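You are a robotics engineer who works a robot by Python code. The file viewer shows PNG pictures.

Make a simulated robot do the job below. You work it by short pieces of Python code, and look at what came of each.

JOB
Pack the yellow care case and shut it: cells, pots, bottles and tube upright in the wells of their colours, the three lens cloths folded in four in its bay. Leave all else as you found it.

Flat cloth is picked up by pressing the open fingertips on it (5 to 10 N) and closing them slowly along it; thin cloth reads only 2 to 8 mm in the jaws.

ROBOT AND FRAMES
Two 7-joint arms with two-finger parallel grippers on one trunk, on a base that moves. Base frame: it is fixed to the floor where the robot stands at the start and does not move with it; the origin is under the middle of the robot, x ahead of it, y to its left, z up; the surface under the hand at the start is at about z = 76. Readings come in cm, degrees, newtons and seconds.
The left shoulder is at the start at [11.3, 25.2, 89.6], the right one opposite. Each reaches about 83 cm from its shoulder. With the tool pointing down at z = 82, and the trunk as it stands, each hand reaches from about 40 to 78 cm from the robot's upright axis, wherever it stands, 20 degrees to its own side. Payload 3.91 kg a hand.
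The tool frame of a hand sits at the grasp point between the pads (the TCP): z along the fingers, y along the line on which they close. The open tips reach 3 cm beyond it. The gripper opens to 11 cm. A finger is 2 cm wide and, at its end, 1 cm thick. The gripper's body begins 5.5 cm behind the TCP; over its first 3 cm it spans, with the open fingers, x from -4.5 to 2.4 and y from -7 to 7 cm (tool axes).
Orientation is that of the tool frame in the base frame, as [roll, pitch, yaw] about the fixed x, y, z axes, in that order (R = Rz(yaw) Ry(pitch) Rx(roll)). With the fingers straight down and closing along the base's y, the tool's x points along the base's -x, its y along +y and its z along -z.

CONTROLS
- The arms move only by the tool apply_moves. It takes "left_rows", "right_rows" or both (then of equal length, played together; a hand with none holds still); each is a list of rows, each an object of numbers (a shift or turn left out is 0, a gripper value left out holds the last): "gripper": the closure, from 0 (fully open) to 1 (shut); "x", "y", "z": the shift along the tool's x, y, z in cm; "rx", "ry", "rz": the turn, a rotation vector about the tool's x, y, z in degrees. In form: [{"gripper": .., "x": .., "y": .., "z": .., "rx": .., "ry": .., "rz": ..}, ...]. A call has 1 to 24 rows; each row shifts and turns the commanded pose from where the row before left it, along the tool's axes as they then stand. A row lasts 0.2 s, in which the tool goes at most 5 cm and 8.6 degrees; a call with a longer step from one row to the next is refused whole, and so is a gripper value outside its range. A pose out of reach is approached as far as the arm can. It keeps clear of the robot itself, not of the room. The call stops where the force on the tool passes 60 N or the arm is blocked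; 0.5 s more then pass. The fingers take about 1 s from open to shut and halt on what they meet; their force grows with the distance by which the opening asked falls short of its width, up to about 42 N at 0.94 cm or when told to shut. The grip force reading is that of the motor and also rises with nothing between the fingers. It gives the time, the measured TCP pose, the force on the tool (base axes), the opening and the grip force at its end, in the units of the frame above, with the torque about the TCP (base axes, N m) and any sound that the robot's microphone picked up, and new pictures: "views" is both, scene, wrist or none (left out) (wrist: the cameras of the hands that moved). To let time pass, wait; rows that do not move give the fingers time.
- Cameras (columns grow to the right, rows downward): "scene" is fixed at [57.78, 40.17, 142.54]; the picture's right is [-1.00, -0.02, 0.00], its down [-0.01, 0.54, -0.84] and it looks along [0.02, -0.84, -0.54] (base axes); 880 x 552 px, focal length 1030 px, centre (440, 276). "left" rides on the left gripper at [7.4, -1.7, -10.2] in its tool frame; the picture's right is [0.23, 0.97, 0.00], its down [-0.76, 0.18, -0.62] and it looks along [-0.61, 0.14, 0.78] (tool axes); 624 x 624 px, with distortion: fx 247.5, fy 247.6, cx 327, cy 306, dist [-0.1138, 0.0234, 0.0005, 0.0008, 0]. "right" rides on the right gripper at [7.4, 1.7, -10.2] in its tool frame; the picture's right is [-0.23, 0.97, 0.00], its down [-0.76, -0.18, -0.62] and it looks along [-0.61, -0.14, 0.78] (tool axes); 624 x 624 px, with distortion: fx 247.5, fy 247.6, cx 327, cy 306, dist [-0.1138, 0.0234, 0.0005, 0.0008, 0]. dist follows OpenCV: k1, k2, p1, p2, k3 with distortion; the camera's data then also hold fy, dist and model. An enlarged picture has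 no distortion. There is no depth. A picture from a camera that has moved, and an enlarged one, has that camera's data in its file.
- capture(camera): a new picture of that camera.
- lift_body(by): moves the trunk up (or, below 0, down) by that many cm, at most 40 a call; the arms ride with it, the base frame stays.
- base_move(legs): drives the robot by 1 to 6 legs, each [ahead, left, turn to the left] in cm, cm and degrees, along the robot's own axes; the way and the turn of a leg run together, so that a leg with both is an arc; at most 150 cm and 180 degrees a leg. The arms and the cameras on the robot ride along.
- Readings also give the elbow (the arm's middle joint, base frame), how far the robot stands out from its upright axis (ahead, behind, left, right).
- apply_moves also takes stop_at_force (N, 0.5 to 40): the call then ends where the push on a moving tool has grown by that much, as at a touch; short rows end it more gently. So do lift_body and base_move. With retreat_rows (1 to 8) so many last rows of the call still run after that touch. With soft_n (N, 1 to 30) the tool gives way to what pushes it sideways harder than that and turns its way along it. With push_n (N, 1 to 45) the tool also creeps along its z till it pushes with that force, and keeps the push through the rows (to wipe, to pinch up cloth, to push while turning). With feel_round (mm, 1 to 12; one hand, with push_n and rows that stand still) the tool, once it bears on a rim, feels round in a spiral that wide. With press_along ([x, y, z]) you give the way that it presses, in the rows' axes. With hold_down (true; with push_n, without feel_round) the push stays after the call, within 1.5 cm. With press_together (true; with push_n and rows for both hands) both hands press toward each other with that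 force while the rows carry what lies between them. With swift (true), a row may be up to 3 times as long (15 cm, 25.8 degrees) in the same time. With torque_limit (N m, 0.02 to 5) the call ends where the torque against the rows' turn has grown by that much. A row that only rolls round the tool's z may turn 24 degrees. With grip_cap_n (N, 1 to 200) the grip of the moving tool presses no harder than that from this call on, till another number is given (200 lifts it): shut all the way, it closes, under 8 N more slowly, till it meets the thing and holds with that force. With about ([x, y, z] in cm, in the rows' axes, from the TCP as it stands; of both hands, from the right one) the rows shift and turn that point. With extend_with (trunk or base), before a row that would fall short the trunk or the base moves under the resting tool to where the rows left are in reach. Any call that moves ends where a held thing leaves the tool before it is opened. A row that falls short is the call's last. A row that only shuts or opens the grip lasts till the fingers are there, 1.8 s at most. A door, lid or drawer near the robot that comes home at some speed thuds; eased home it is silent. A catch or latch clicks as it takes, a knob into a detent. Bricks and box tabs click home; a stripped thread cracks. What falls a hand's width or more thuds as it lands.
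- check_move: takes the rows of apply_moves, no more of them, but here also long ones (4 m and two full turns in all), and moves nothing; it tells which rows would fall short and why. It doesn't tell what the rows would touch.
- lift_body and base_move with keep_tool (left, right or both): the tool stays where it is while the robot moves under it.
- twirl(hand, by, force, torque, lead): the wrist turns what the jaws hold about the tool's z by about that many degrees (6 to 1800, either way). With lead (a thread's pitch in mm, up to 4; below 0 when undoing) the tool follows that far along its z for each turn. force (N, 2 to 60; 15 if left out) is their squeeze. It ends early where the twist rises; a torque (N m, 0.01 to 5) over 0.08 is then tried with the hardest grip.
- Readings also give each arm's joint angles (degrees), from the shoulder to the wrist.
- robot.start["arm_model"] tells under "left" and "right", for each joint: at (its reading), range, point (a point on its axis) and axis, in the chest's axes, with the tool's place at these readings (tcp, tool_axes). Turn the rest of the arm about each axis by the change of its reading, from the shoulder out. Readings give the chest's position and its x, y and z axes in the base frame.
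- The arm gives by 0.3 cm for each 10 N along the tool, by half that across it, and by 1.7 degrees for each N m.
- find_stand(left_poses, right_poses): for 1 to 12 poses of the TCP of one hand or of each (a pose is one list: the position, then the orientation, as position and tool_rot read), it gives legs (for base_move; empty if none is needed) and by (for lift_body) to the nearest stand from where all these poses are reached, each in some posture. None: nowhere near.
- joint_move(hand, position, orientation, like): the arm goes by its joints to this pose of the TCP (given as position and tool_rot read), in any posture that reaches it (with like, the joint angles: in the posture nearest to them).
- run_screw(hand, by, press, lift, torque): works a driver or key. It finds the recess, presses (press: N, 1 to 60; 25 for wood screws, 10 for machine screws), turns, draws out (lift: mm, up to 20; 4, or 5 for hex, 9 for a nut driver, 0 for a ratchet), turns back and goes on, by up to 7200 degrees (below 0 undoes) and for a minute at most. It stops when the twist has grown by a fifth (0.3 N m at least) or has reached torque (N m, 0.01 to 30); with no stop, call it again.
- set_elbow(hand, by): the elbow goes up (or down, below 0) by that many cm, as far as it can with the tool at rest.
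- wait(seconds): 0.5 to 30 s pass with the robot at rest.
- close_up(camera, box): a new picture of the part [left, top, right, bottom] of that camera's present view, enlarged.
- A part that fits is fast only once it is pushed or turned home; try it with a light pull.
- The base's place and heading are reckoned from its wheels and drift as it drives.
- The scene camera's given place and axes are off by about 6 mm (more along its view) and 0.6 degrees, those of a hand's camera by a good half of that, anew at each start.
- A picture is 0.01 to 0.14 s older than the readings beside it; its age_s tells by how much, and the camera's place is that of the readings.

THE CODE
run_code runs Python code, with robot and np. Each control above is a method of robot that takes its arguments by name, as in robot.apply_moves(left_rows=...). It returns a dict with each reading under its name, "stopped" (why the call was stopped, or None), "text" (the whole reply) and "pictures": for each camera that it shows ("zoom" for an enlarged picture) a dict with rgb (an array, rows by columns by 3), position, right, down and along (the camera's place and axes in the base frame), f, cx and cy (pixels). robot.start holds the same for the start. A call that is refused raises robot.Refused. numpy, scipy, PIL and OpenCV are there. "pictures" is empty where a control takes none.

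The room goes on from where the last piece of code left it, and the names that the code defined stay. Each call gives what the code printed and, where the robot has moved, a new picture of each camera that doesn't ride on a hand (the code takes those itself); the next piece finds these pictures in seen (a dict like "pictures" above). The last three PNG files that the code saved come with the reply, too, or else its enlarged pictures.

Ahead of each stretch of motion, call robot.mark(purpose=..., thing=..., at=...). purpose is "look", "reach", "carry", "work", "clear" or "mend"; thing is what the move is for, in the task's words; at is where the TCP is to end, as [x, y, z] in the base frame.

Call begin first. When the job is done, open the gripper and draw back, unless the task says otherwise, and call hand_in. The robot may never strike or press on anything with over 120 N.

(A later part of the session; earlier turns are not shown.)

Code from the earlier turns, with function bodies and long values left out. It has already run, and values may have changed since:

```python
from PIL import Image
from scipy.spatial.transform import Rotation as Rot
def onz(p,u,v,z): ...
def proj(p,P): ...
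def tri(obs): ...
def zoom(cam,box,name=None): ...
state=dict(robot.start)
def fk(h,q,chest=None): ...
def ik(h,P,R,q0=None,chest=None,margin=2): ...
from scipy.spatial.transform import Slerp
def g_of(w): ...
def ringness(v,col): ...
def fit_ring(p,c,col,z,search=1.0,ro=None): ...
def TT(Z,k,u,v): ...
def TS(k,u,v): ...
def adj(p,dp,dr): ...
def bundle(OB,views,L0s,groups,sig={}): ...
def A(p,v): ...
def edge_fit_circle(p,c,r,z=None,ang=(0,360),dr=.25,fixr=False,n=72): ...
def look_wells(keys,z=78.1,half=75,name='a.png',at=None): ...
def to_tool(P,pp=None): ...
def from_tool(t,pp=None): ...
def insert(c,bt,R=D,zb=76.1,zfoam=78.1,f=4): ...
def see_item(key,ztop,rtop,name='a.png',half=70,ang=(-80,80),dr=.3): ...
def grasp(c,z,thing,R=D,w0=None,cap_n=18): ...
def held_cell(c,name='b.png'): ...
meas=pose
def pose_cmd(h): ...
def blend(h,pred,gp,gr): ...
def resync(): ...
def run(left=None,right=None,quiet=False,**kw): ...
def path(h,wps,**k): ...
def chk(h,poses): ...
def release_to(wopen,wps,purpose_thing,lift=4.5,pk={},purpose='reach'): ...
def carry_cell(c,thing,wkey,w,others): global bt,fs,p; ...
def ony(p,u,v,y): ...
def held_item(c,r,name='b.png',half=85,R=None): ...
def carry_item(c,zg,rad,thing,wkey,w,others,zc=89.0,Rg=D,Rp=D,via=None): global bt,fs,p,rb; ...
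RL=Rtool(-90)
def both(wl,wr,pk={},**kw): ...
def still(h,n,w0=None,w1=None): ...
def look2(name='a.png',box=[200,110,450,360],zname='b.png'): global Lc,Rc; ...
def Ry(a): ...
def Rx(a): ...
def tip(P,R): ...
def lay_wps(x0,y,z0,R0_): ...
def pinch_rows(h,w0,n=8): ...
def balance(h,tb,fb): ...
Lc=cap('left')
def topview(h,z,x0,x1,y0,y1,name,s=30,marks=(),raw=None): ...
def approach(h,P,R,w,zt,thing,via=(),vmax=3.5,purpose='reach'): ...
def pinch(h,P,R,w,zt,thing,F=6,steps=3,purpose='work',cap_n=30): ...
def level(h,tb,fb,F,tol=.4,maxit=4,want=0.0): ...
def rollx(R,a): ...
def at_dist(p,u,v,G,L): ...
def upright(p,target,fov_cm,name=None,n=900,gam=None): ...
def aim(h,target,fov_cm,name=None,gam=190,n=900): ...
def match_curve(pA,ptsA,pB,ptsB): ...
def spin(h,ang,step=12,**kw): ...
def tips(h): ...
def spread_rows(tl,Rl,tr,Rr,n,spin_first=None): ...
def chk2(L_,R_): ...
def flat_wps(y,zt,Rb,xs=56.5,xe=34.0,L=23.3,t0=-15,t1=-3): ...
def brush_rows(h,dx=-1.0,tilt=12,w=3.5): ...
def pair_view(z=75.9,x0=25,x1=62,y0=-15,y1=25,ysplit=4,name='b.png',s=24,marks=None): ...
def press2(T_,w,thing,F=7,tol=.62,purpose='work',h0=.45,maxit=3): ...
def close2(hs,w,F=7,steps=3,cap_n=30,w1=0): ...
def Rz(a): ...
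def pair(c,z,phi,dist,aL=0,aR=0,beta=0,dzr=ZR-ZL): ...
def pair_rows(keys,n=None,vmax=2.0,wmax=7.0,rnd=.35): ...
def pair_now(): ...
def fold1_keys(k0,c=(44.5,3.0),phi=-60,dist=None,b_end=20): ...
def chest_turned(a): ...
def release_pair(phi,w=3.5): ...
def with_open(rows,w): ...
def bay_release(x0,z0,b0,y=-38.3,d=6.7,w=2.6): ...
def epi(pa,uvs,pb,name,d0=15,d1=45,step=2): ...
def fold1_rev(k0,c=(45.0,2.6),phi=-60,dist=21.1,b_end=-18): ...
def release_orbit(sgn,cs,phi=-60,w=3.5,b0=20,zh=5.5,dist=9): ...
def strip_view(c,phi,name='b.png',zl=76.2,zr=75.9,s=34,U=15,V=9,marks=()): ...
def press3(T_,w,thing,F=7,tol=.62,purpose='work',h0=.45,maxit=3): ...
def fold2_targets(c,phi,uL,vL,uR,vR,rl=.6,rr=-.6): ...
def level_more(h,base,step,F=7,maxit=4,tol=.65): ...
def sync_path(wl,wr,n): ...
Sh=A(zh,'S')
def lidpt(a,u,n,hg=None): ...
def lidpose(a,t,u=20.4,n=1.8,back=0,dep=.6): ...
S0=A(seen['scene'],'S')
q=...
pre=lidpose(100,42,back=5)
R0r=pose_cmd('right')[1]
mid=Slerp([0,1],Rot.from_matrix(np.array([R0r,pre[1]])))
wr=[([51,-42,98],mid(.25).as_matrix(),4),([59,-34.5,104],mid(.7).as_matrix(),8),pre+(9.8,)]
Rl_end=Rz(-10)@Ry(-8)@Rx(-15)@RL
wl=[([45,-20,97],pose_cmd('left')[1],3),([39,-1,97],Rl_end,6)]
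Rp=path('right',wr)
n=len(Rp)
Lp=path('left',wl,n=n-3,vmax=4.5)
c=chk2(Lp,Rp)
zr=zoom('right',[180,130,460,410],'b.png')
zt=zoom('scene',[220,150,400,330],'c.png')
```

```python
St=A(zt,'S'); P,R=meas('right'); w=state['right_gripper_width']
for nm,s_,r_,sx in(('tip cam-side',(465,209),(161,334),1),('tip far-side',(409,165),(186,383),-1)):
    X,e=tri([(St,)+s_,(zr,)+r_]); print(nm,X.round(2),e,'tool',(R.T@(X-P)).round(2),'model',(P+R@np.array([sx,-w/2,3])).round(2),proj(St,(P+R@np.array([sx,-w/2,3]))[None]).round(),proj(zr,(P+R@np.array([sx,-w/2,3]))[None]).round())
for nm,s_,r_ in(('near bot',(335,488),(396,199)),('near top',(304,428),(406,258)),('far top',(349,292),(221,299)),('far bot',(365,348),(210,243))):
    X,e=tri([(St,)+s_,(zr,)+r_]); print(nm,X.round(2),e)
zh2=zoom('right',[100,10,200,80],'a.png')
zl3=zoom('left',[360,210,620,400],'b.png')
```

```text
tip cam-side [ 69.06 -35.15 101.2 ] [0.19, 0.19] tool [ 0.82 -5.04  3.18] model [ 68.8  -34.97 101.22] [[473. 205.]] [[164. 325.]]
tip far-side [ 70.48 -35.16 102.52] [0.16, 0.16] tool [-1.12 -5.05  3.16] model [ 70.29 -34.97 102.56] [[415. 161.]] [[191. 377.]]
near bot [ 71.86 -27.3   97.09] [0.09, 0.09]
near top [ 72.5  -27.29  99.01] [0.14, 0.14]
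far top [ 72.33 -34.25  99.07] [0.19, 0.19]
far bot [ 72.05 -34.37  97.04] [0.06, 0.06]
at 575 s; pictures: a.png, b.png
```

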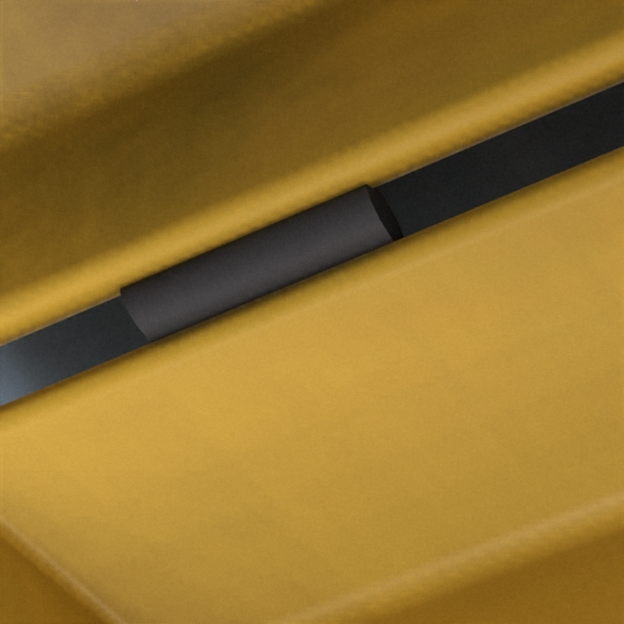

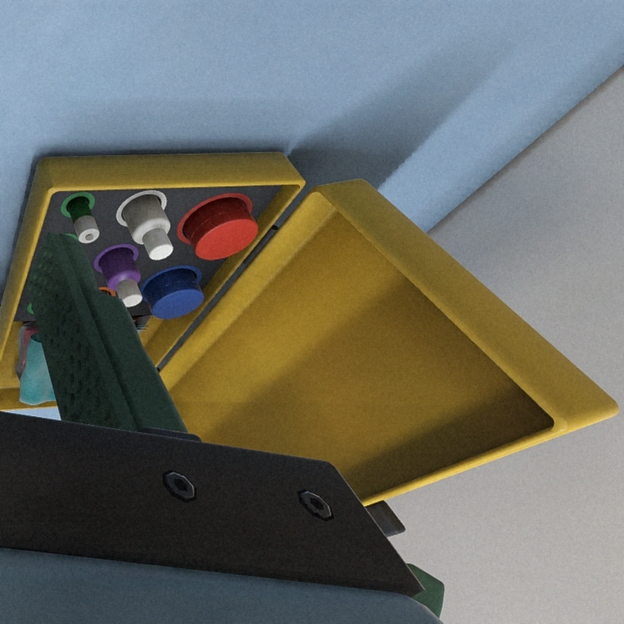

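```python
print('hinge',tri([(Sh,1000-624,376),(zh2,384,213)]),tri([(Sh,1020-624,215),(zh2,133,315)]))
HG=np.array([67.0,78.8]); YT=-30.55
lp=lambda a,t,back=0: lidpose(a,t,u=20.2,n=1.95,back=back,dep=.55)
G=lp(100,42); print(G[0])
Rp=path('right',[lp(100,42,2.5)+(9.3,),G+(8.8,)],vmax=1.4)
c=chk('right',Rp); print(c[:200])
if c.startswith('every'):
    robot.mark(purpose="reach",thing="lid of the yellow care case",at=[float(v) for v in G[0].round(1)])
    r=run(right=Rp,stop_at_force=5)
    zr=zoom('right',[200,170,460,400],'b.png'); zt=zoom('scene',[220,200,360,340],'c.png')
```

```text
hinge (array([ 67.48304146, -40.68642702,  77.90859323]), [0.02, 0.02]) (array([ 67.54948438, -45.15143717,  77.66733372]), [0.03, 0.03])
[ 70.78869832 -30.55       100.17520749]
every row is in reach
t=577.2 stopped=None
l p=[39.01, -1.0, 97.0] rot=[171.7, 14.8, 77.8] F=[-1.1, -1.6, 0.8] w=5.85 gf=0.1 q=[122, 49, -64, 141, 98, -94, 16]
r p=[70.74, -30.48, 100.19] rot=[-179.7, 41.8, -179.7] F=[1.3, -0.8, 0.3] w=8.7 gf=0.1 q=[129, -1, -78, 40, 72, -62, 19]
right joints allow a turn about the tool's z of: [160.0, -190.0]
at 577 s; pictures: scene, b.png, c.png
```

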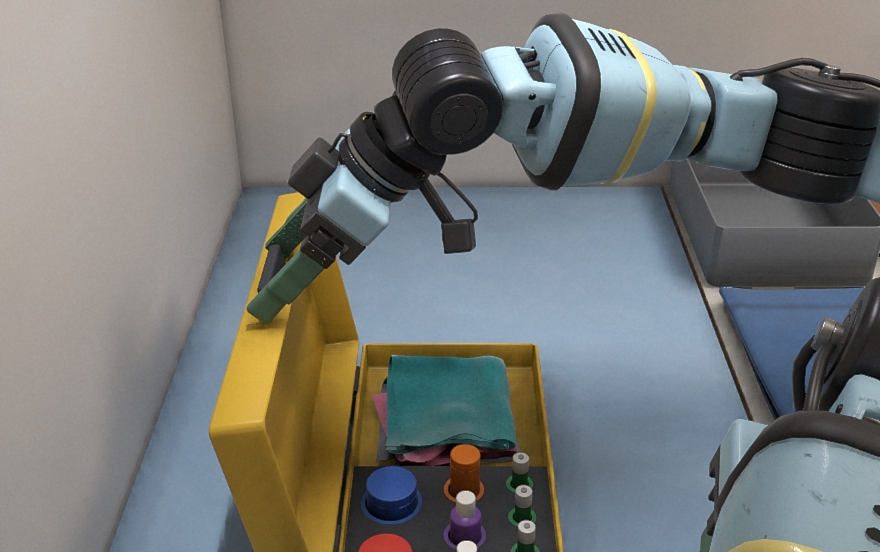

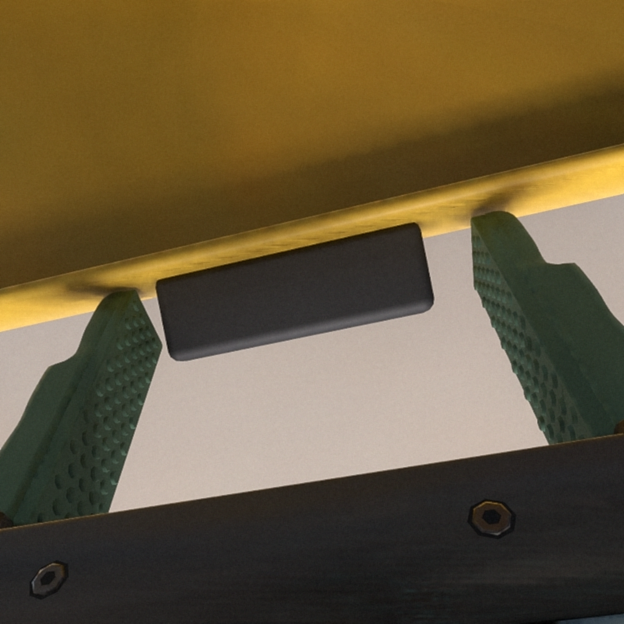

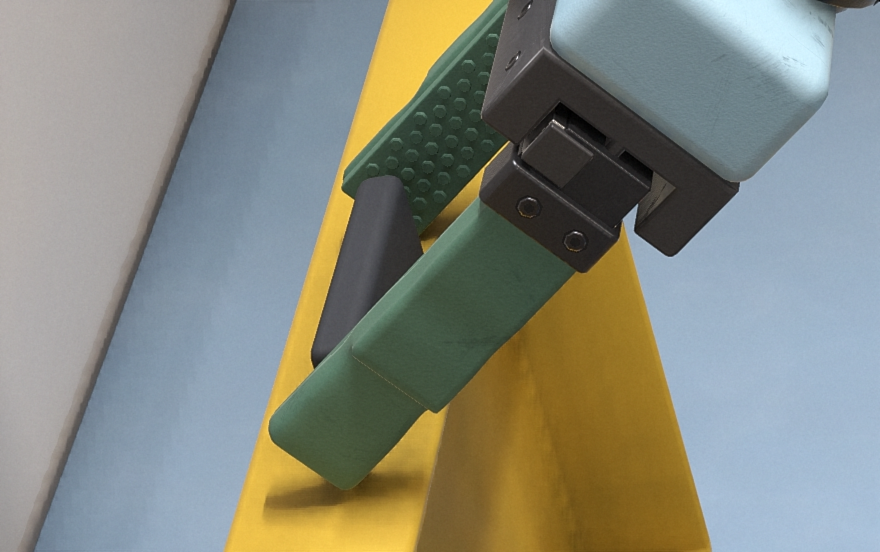

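```python
HG=np.array([67.03,78.95]); YT=-30.85
lp=lambda a,t,back=0: lidpose(a,t,u=20.05,n=1.95,back=back,dep=.55)
G=lp(100,42); print(G[0])
robot.mark(purpose="reach",thing="lid of the yellow care case",at=[float(v) for v in G[0].round(1)])
r=run(right=[G+(g_of(8.0),),G+(1.0,),G+(None,),G+(None,)],grip_cap_n=10)
zr=zoom('right',[200,170,460,400],'b.png'); zt=zoom('scene',[220,200,360,340],'c.png')
```

```text
[ 70.7926511  -30.85       100.17748632]
t=579.3 stopped=None
l p=[39.02, -0.96, 96.99] rot=[171.7, 14.8, 77.9] F=[-1.0, -1.6, 0.8] w=5.85 gf=0.1 q=[122, 49, -64, 141, 98, -94, 16]
r p=[70.83, -30.78, 100.17] rot=[179.9, 42.1, -179.8] F=[1.7, 1.8, 0.2] w=7.0 gf=12.4 q=[128, -1, -78, 40, 72, -62, 19]
right joints allow a turn about the tool's z of: [160.0, -190.0]
at 579 s; pictures: scene, b.png, c.png
```

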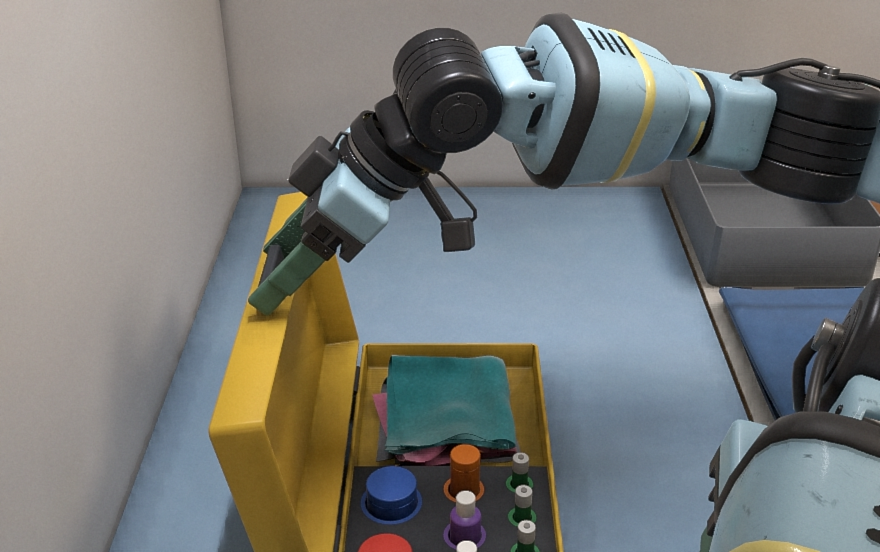

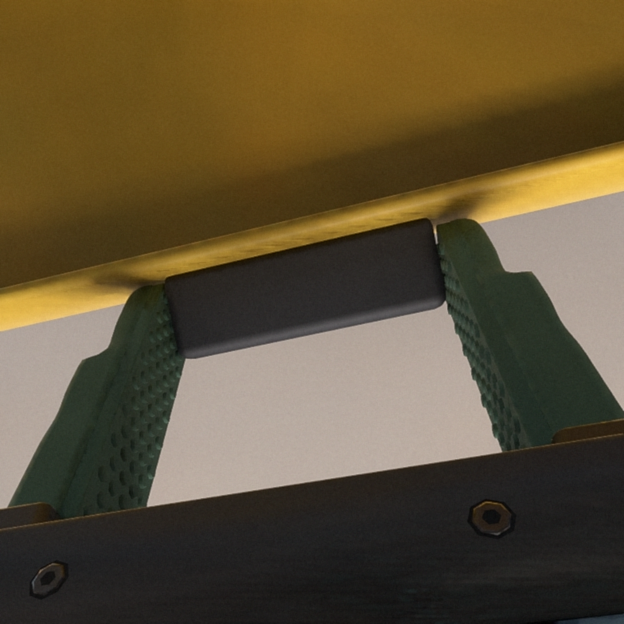

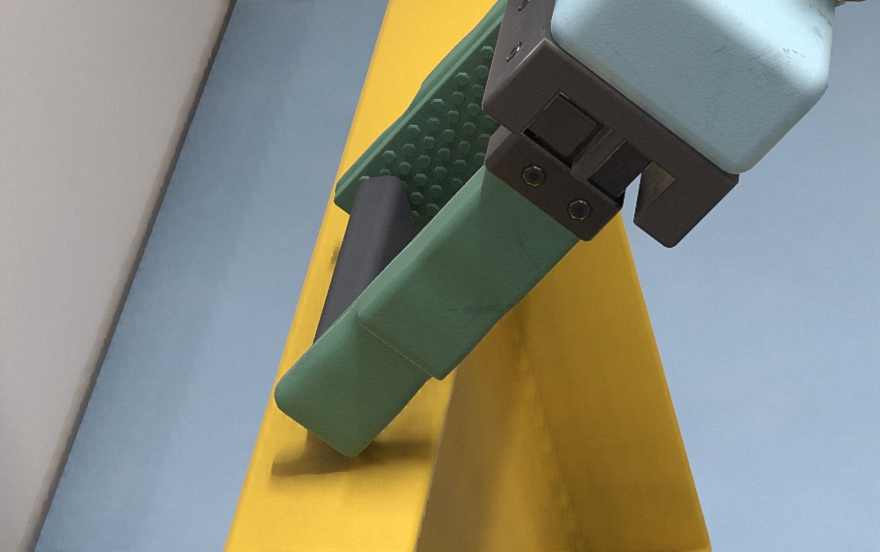

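```python
YT=-30.8
tl_=lambda a: 42+11*(100-a)/100
def arc(a0,a1,step=5):
    n=int(np.ceil(abs(a0-a1)/step+1.5)); w=np.ones(n); w[0]=.5; w[-1]=.3; w[-2]=.7
    return [lp(a,tl_(a))+(None,) for a in a0+(a1-a0)*np.cumsum(w)/w.sum()]
Rp=arc(100,55); c=chk('right',Rp); print(c[:200])
if c.startswith('every'):
    robot.mark(purpose="work",thing="lid of the yellow care case",at=[float(v) for v in Rp[-1][0].round(1)])
    r=run(right=Rp); print(r['text'][:900])
    zr=zoom('right',[200,170,460,400],'b.png'); zt=zoom('scene',[380,190,520,330],'c.png')
```

```text
every row is in reach
t=581.8 stopped=None
l p=[39.07, -0.96, 96.98] rot=[171.7, 14.8, 77.9] F=[-1.0, -1.2, 0.6] w=5.85 gf=0.0 q=[122, 49, -64, 141, 98, -94, 16]
r p=[55.47, -30.61, 97.97] rot=[-179.0, 46.7, -179.1] F=[5.1, 4.9, -4.0] w=6.99 gf=11.7 q=[126, 29, -83, 101, 58, -67, 53]
right joints allow a turn about the tool's z of: [180.0, -250.0]
time_s: 581.8
left_position: [39.07, -0.96, 96.98]
left_tool_rot: [171.7, 14.8, 77.9]
left_contact_force: [-1.0, -1.2, 0.6]
left_ft_torque: [0.17, -0.13, 0.05]
left_gripper_width: 5.85
left_grasp_force: 0.0
left_joint angles: [122.2, 49.2, -64.0, 141.0, 97.6, -94.1, 15.5]
left_elbow: [48.91, 31.3, 105.69]
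right_position: [55.47, -30.61, 97.97]
right_tool_rot: [-179.0, 46.7, -179.1]
right_contact_force: [5.1, 4.9, -4.0]
right_ft_torque: [-0.27, 0.16, 0.13]
right_gripper_width: 6.99
right_grasp_force: 11.7
right_joint angles: [125.9, 29.1, -82.9, 101.0, 57.8, -67.4, 52.6]
right_elbow: [18.99, -51.11, 106.61]
right joints allow a turn about the tool's z of: [180.0, -250.0]
trunk travel left (down, up): [-30.8, 20.6]
robot x, y, heading: [-0.14, -0.23, -24.6]
stands out: [68.0, 31.0, 56.0, 45.0]
chest position: [5.76, -2.5, 105.8]
chest axes: [[0.7631, -0.345, -0.5465], [0.4116, 0.9114, -0.0
at 582 s; pictures: scene, b.png, c.png
```

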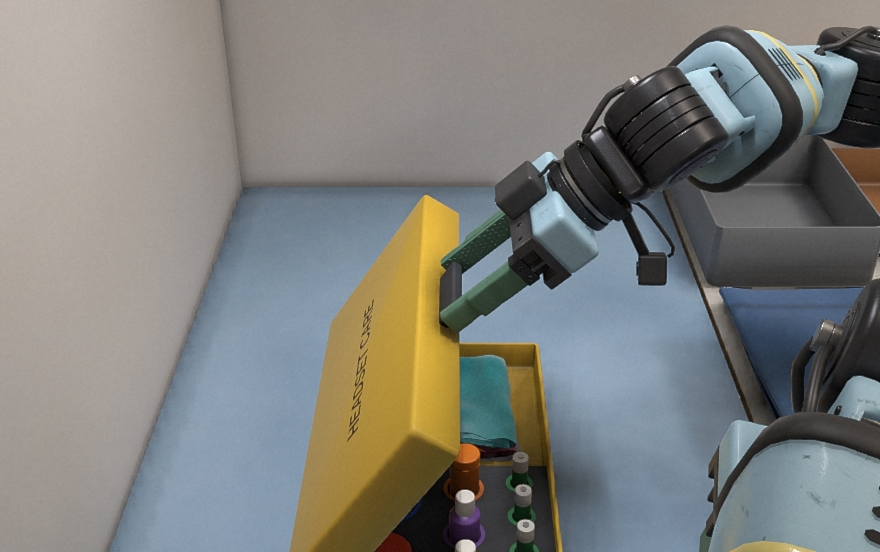

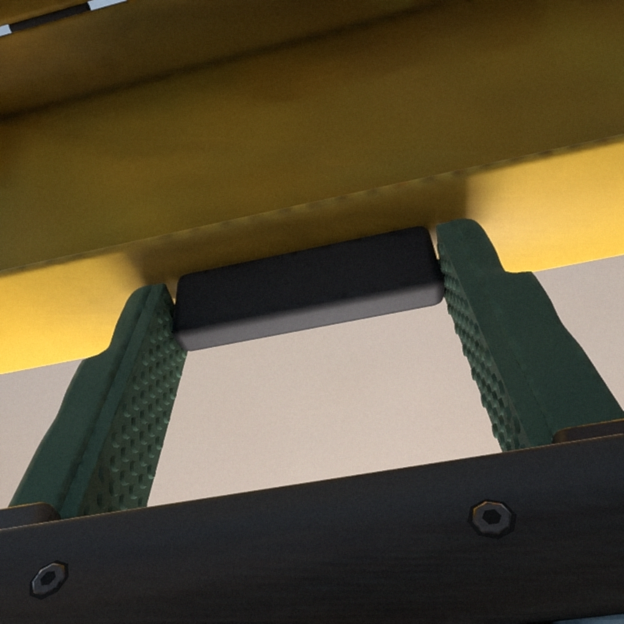

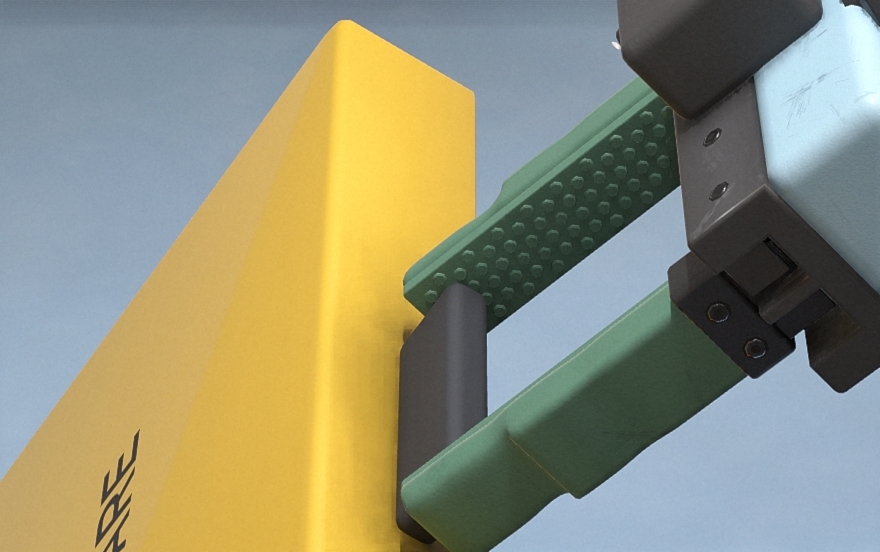

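```python
def lp2(a,u,y_,t=None,n=1.95,back=0):
    P,R=lidpose(a,tl_(a) if t is None else t,u=u,n=n,back=back,dep=.55); P[1]=y_; return P,R
def arc2(a0,a1,us,ys,step=5):
    n=int(np.ceil(abs(a0-a1)/step+1.5)); w=np.ones(n); w[0]=.5; w[-1]=.3; w[-2]=.7
    s=np.cumsum(w)/w.sum()
    return [lp2(a0+(a1-a0)*k,np.interp(k,[0,.15,1],us),np.interp(k,[0,.15,1],ys))+(None,) for k in s]
Rp=arc2(55,18,[20.05,19.85,19.72],[-30.8,-30.58,-30.42]); c=chk('right',Rp); print(c[:200])
if c.startswith('every'):
    robot.mark(purpose="work",thing="lid of the yellow care case",at=[float(v) for v in Rp[-1][0].round(1)])
    r=run(right=Rp); print([l for l in r['text'].split('\n') if 'sound' in l or 'heard' in l or 'elbow' in l])
    zr=zoom('right',[150,30,500,380],'b.png'); zt=zoom('scene',[480,300,620,440],'c.png'); zl=zoom('left',[330,200,530,380],'a.png')
```

```text
every row is in reach
t=584.1 stopped=None
l p=[38.94, -1.0, 97.04] rot=[171.7, 14.8, 77.8] F=[-1.2, -1.5, 0.4] w=5.85 gf=0.0 q=[122, 49, -64, 141, 98, -94, 16]
r p=[46.63, -30.39, 88.73] rot=[-179.7, 51.2, -179.6] F=[-6.3, -0.1, 4.1] w=6.99 gf=11.9 q=[115, 41, -89, 124, 36, -66, 69]
right joints allow a turn about the tool's z of: [180.0, -300.0]
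['left_elbow: [49.0, 31.21, 105.6]', 'right_elbow: [13.38, -55.09, 100.89]']
at 584 s; pictures: scene, b.png, c.png, a.png
```

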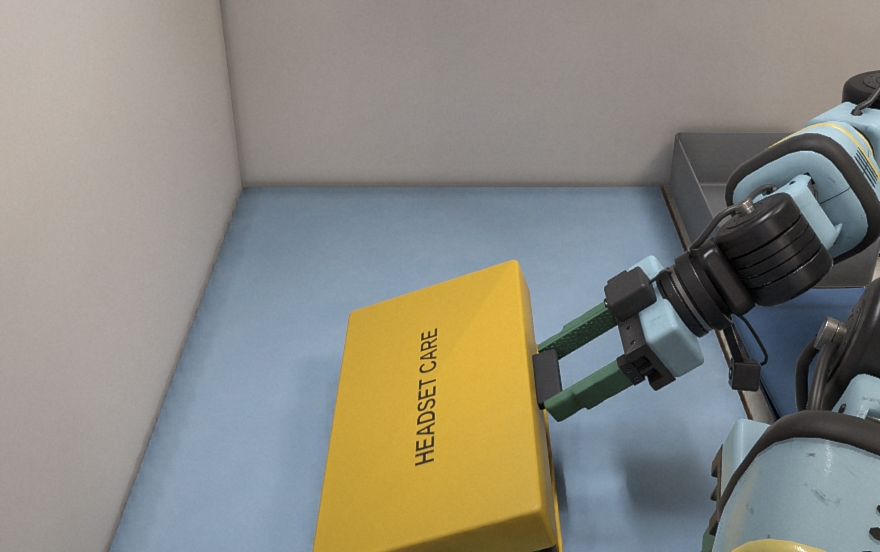

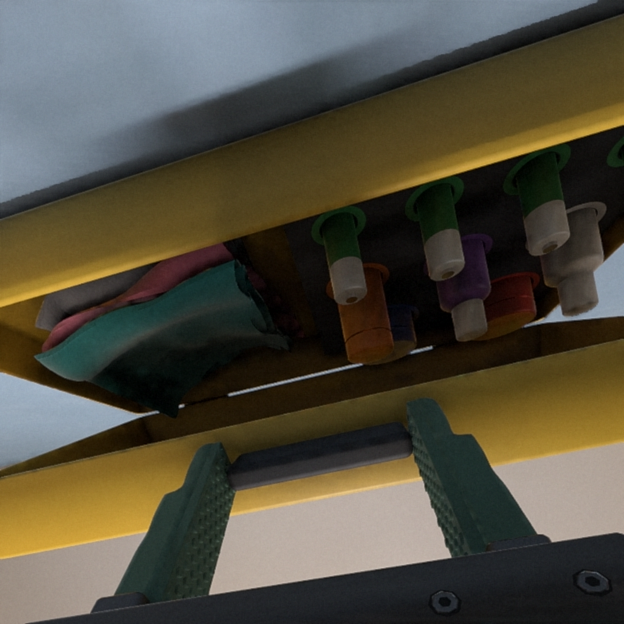

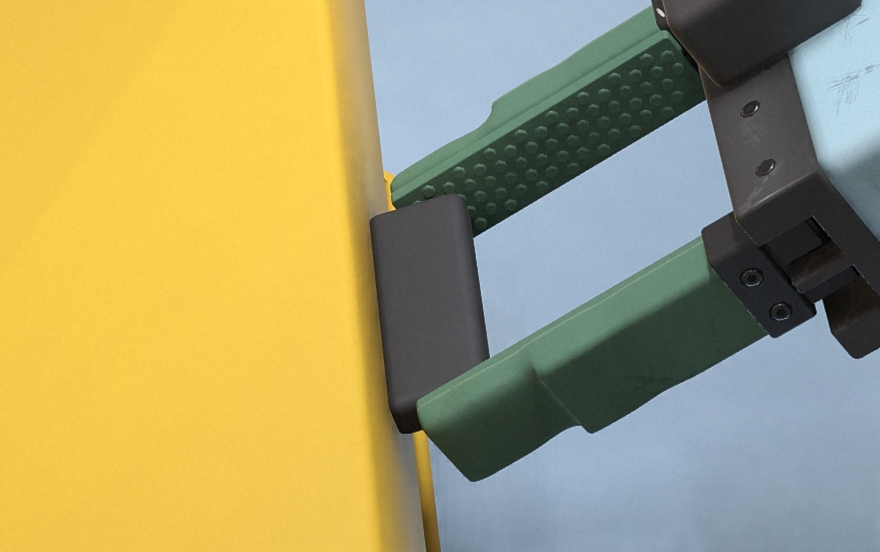

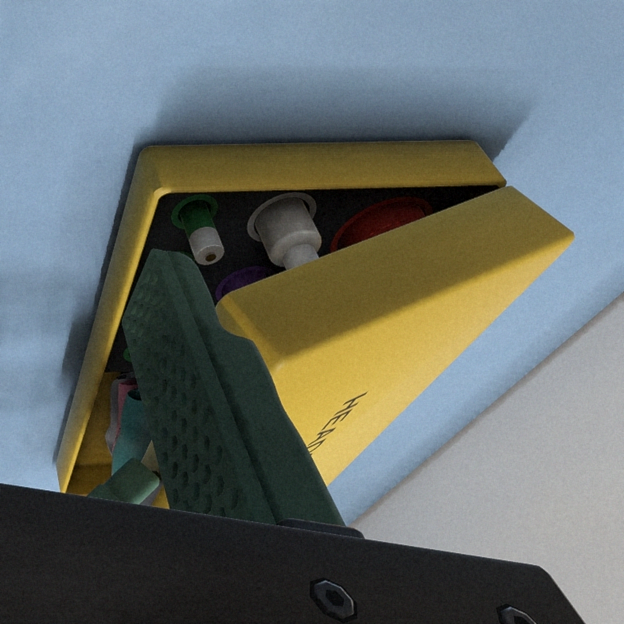

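```python
Rp=arc2(18,4,[19.72,19.92,20.0],[-30.42,-30.38,-30.35],step=3.5)
Rq=[lp2(a,20.0,-30.35)+(None,) for a in(3,2,1.2,.5,-.1,-.7,-1.3,-1.9)]
c=chk('right',Rp+Rq); print(c[:200])
if c.startswith('every'):
    robot.mark(purpose="work",thing="lid of the yellow care case",at=[float(v) for v in lp2(0,20,-30.35)[0].round(1)])
    r=run(right=Rp); 
    if not r['stopped'] and np.linalg.norm(np.array(r['right_contact_force'])-[1.2,-.9,0])<9:
        r=run(right=Rq,stop_at_force=6); print(r['text'][-900:])
    zr=zoom('right',[100,30,560,400],'b.png'); zt=zoom('scene',[480,330,620,470],'c.png'); zl=zoom('left',[330,200,530,380],'a.png')
```

```text
every row is in reach
t=585.7 stopped=None
l p=[38.96, -1.0, 97.04] rot=[171.7, 14.8, 77.8] F=[-1.2, -1.5, 0.4] w=5.85 gf=0.1 q=[122, 49, -64, 141, 98, -94, 16]
r p=[45.07, -30.33, 83.83] rot=[-179.7, 52.4, -179.9] F=[-5.5, 0.0, 1.4] w=6.99 gf=11.5 q=[108, 42, -91, 126, 25, -65, 72]
right joints allow a turn about the tool's z of: [180.0, -300.0]
t=587.7 stopped=None
l p=[38.96, -1.02, 97.03] rot=[171.7, 14.8, 77.8] F=[-1.2, -1.5, 0.4] w=5.85 gf=0.0 q=[122, 49, -64, 141, 98, -94, 16]
r p=[44.77, -30.33, 81.62] rot=[-180.0, 53.2, -180.0] F=[-8.5, -1.5, 0.3] w=7.0 gf=11.6 q=[105, 42, -93, 125, 20, -63, 74]
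right joints allow a turn about the tool's z of: [180.0, -300.0]
 [38.96, -1.02, 97.03]
left_tool_rot: [171.7, 14.8, 77.8]
left_contact_force: [-1.2, -1.5, 0.4]
left_ft_torque: [0.21, -0.15, 0.06]
left_gripper_width: 5.85
left_grasp_force: 0.0
left_joint angles: [122.5, 49.1, -63.8, 140.9, 98.0, -94.3, 15.6]
left_elbow: [49.0, 31.21, 105.6]
right_position: [44.77, -30.33, 81.62]
right_tool_rot: [-180.0, 53.2, -180.0]
right_contact_force: [-8.5, -1.5, 0.3]
right_ft_torque: [0.05, 0.1, 0.29]
right_gripper_width: 7.0
right_grasp_force: 11.6
right_joint angles: [105.4, 42.5, -92.7, 125.0, 20.2, -63.0, 74.0]
right_elbow: [11.5, -55.1, 96.31]
right joints allow a turn about the tool's z of: [180.0, -300.0]
trunk travel left (down, up): [-30.8, 20.6]
robot x, y, heading: [-0.14, -0.23, -24.6]
stands out: [58.0, 32.0, 56.0, 52.0]
chest position: [5.67, -2.59, 105.66]
chest axes: [[0.7628, -0.3444, -0.5474], [0.4117, 0.9113, 0.0003], [0.4987, -0.2256, 0.8369]]
at 588 s; pictures: scene, b.png, c.png, a.png
```

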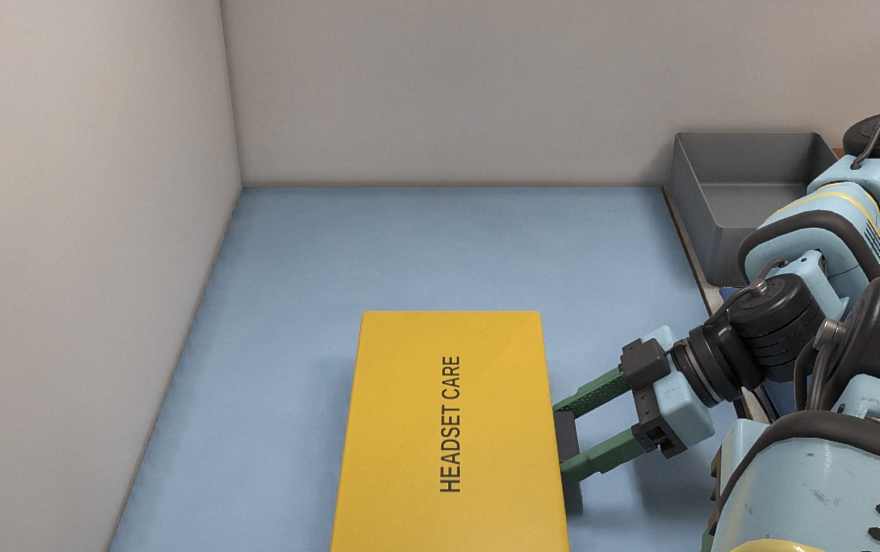

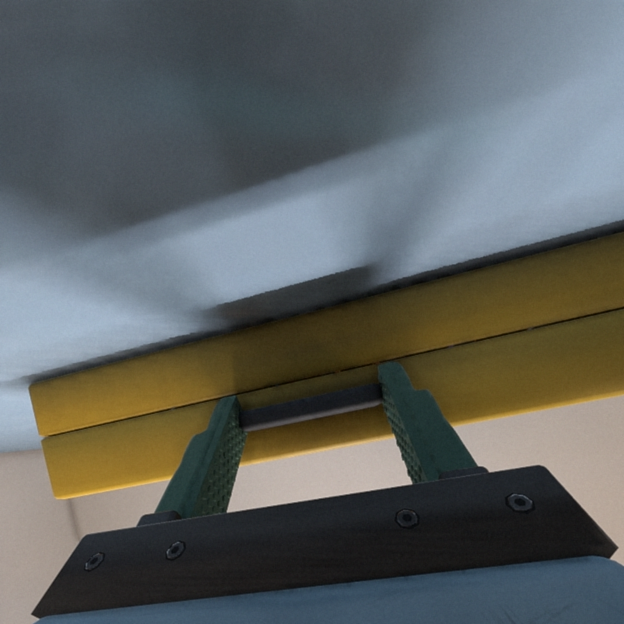

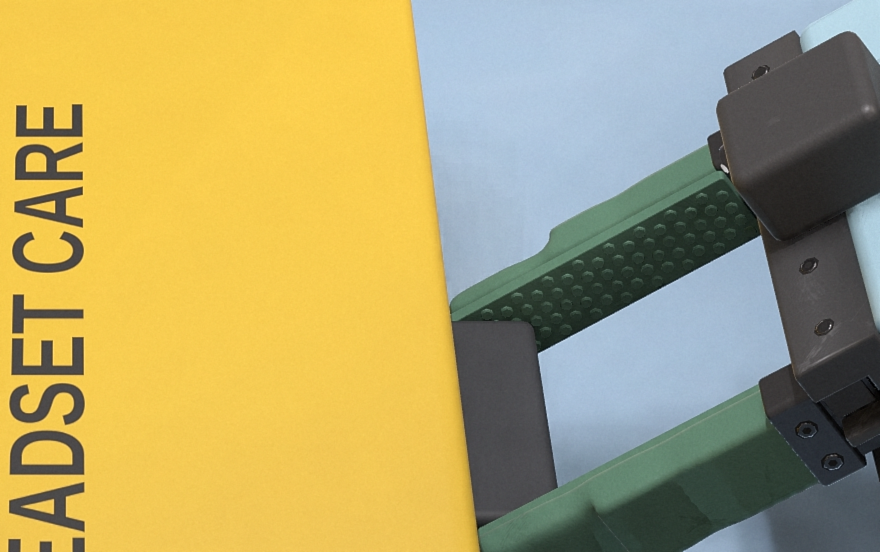

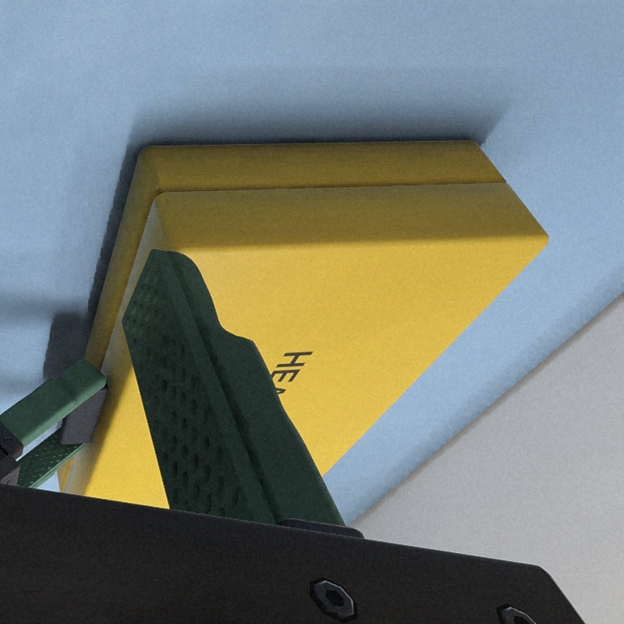

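```python
print([k for k in r.keys()]); print(r['text'][:200])
a=zoom('right',[115,235,215,335]); b=zoom('right',[520,120,624,224])
Image.fromarray(np.hstack([a['rgb'],b['rgb']])).save('a.png')
c_=zoom('left',[360,225,420,285]); e_=zoom('left',[460,225,520,285]); Image.fromarray(np.hstack([c_['rgb'],e_['rgb']])).save('b.png')
f_=zoom('right',[240,200,440,320],'c.png')
```

```text
['stopped', 'text', 'time_s', 'left_position', 'left_tool_rot', 'left_contact_force', 'left_ft_torque', 'left_gripper_width', 'left_grasp_force', 'left_joint angles', 'left_elbow', 'right_position', 'right_tool_rot', 'right_contact_force', 'right_ft_torque', 'right_gripper_width', 'right_grasp_force', 'right_joint angles', 'right_elbow', "right joints allow a turn about the tool's z of", 'trunk travel left (down, up)', 'robot x, y, heading', 'stands out', 'chest position', 'chest axes', 'pictures']
time_s: 587.7
left_position: [38.96, -1.02, 97.03]
left_tool_rot: [171.7, 14.8, 77.8]
left_contact_force: [-1.2, -1.5, 0.4]
left_ft_torque: [0.21, -0.15, 0.06]
left_gripper_width: 5.85
left_grasp_forc
at 588 s; pictures: a.png, b.png, c.png
```

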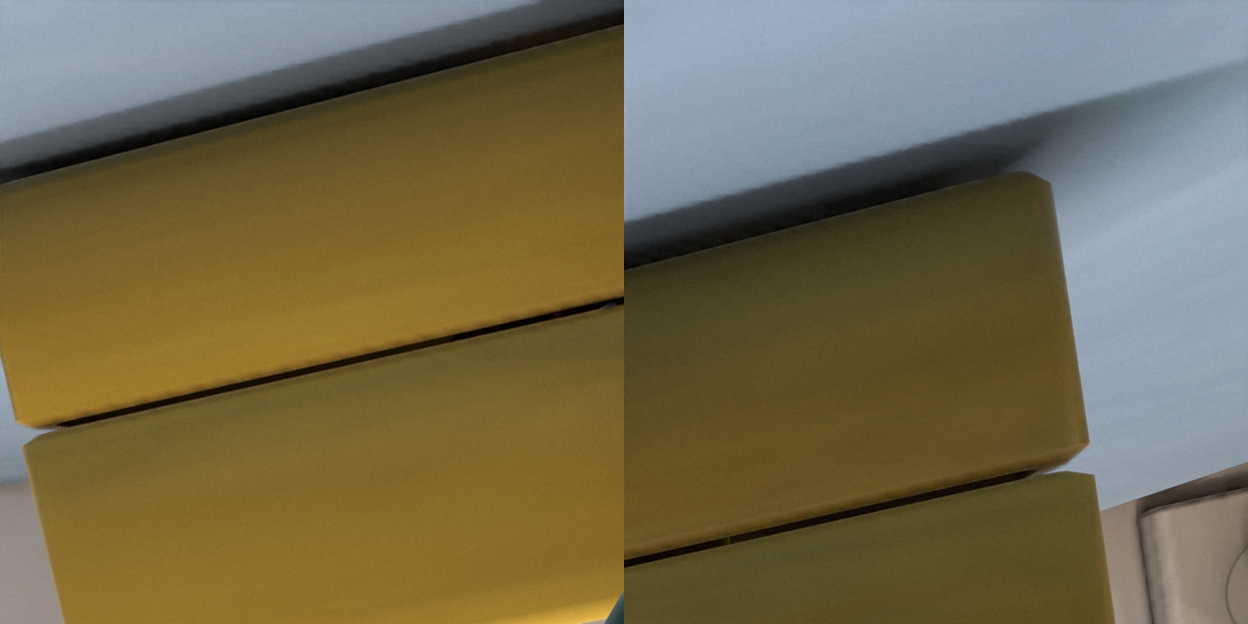

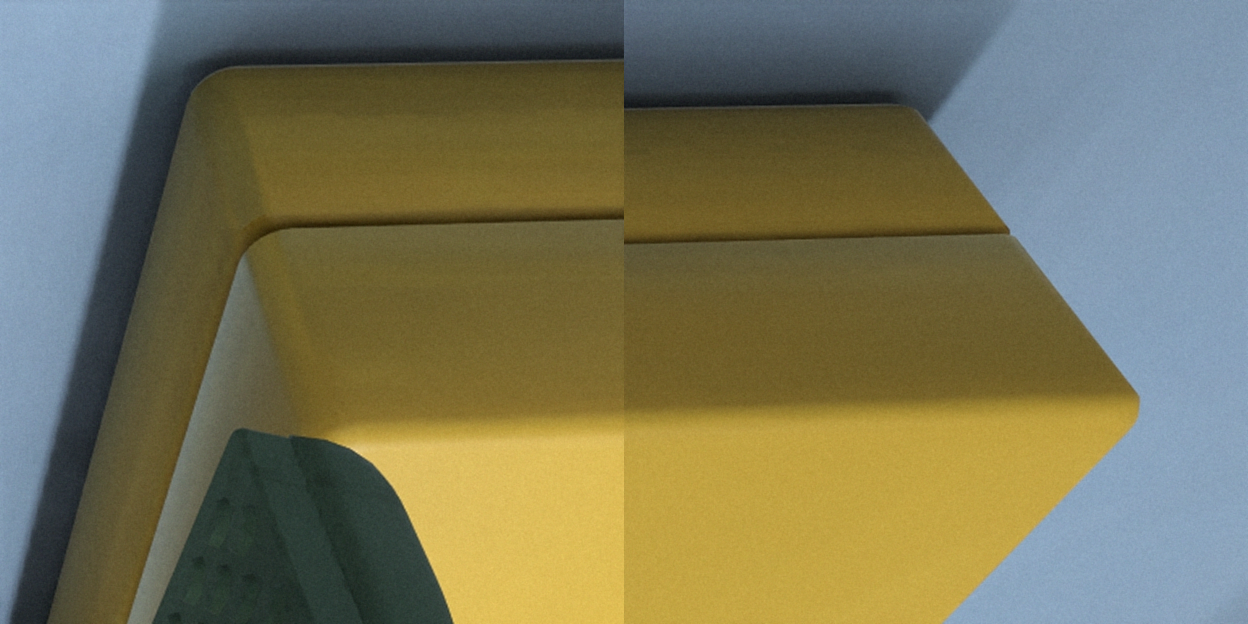

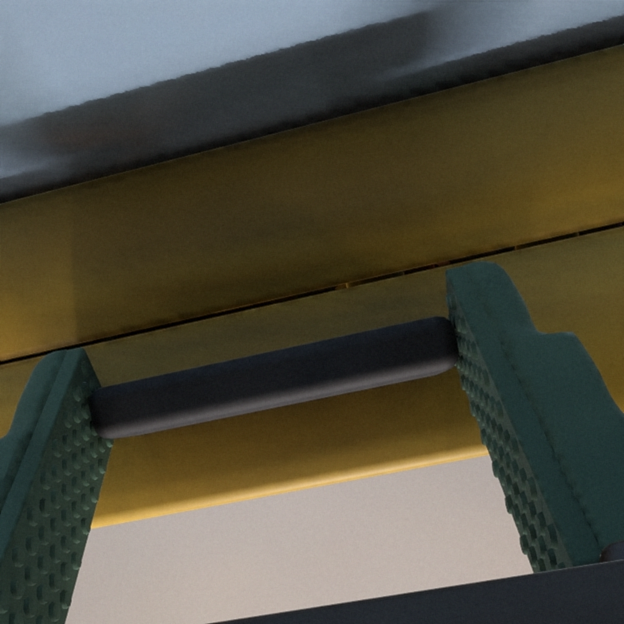

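```python
P,R=pose_cmd('right')
robot.mark(purpose="work",thing="lid of the yellow care case",at=[float(v) for v in (P+[-.25,0,-.5]).round(1)])
Rq=[(P+np.array(v),R,None) for v in([-.12,0,-.1],[-.22,0,-.22],[-.25,0,-.34],[-.25,0,-.46],[-.25,0,-.58])]
r=run(right=Rq,stop_at_force=8); print([k for k in r.keys() if 'sound' in k or 'hear' in k],[l for l in r['text'].split('\n') if 'click' in l or 'sound' in l])
a=zoom('right',[115,235,215,335]); b=zoom('right',[520,120,624,224])
Image.fromarray(np.hstack([a['rgb'],b['rgb']])).save('a.png'); f_=zoom('right',[240,200,440,320],'c.png')
```

```text
t=589.4 stopped=stopped in row 5 (right hand): the force on the tool changed by as much as was asked; the commanded pose now lies on the row's line, as far along as the tool got
l p=[38.99, -0.99, 97.02] rot=[171.7, 14.8, 77.9] F=[-1.1, -1.8, 0.3] w=5.85 gf=0.2 q=[122, 49, -64, 141, 98, -94, 16]
r p=[44.76, -30.32, 81.51] rot=[-180.0, 53.5, 180.0] F=[-1.4, -0.2, 2.3] w=6.99 gf=11.2 q=[105, 43, -92, 125, 20, -63, 74]
right joints allow a turn about the tool's z of: [180.0, -300.0]
stopped in row 5 (right hand): the force on the tool changed by as much as was asked; the commanded pose now lies on the row's line, as far along as the tool got
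[] []
at 589 s; pictures: scene, a.png, c.png
```

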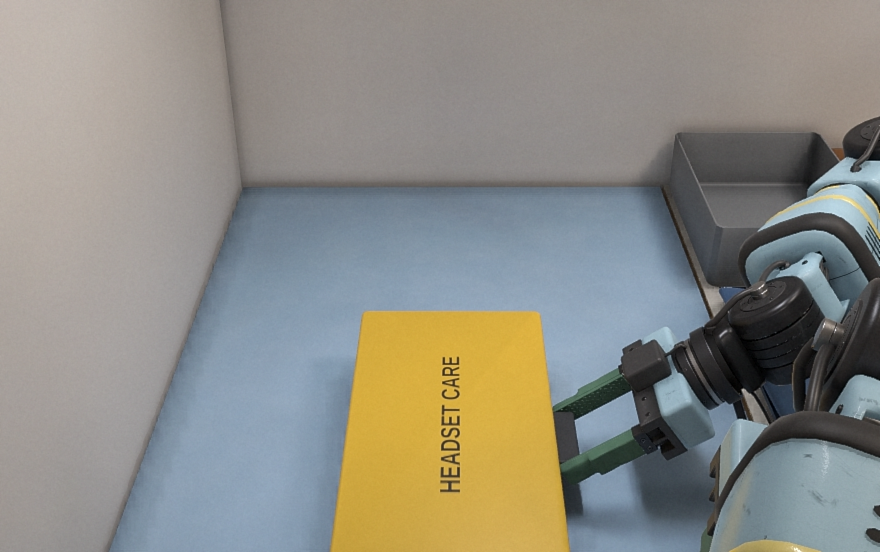

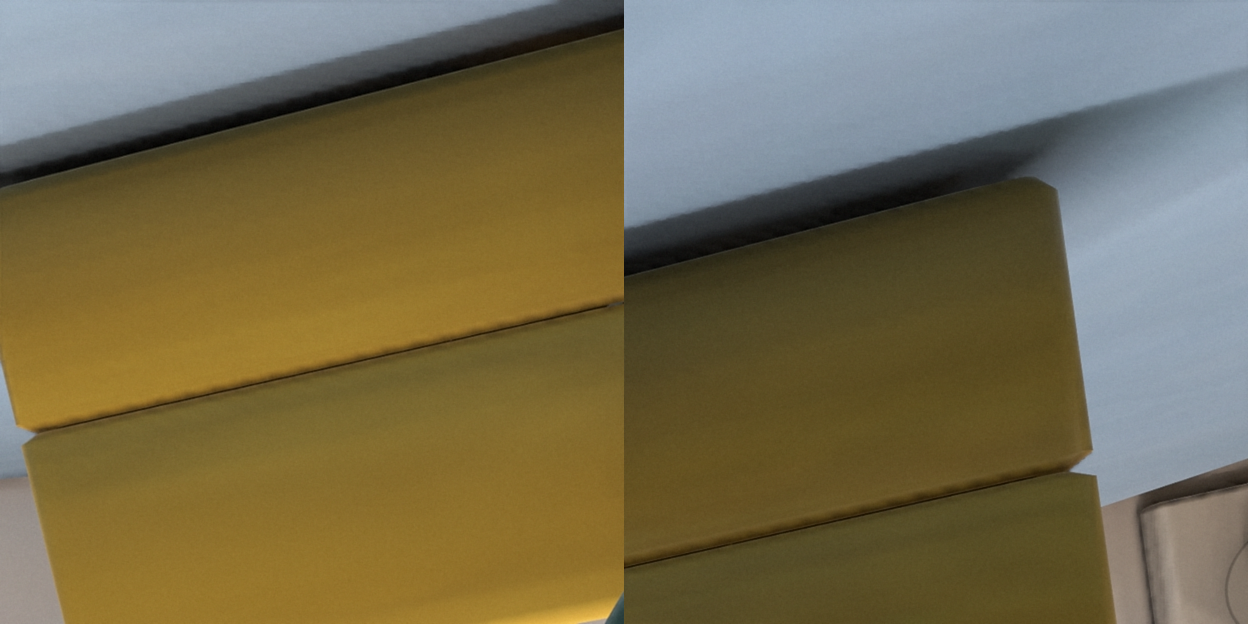

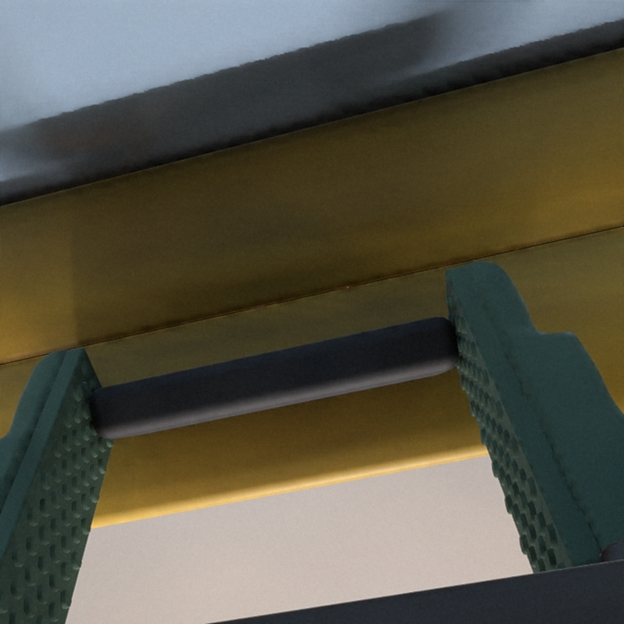

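```python
resync(); P,R=pose_cmd('right')
end=P-9*R[:,2]+[0,0,4]
robot.mark(purpose="clear",thing="lid of the yellow care case",at=[float(v) for v in end.round(1)])
Rq=[(P,R,g_of(9.0))]+[(P-s*R[:,2]+np.array([0,0,h]),R,g_of(w)) for s,h,w in((.4,0,9.5),(1.5,0,10),(3.3,.4,10.5),(5.4,1.3,11),(7.3,2.6,11),(8.5,3.6,11),(9,4,11))]
c=chk('right',Rq); print(c[:200])
if c.startswith('every'):
    r=run(right=Rq,grip_cap_n=200)
    look2('a.png',None); zr=zoom('right',[130,60,560,340],'b.png'); zl=zoom('left',[330,200,530,380],'c.png')
```

```text
every row is in reach
t=591.6 stopped=None
l p=[39.01, -0.99, 96.99] rot=[171.7, 14.8, 77.9] F=[-1.0, -1.8, 0.5] w=5.85 gf=0.1 q=[122, 49, -64, 141, 98, -94, 16]
r p=[37.66, -30.33, 90.85] rot=[179.8, 53.1, 179.8] F=[1.5, -0.6, 0.3] w=11.0 gf=0.1 q=[114, 51, -86, 143, 34, -74, 74]
right joints allow a turn about the tool's z of: [180.0, -290.0]
at 592 s; pictures: scene, a.png, b.png, c.png
```

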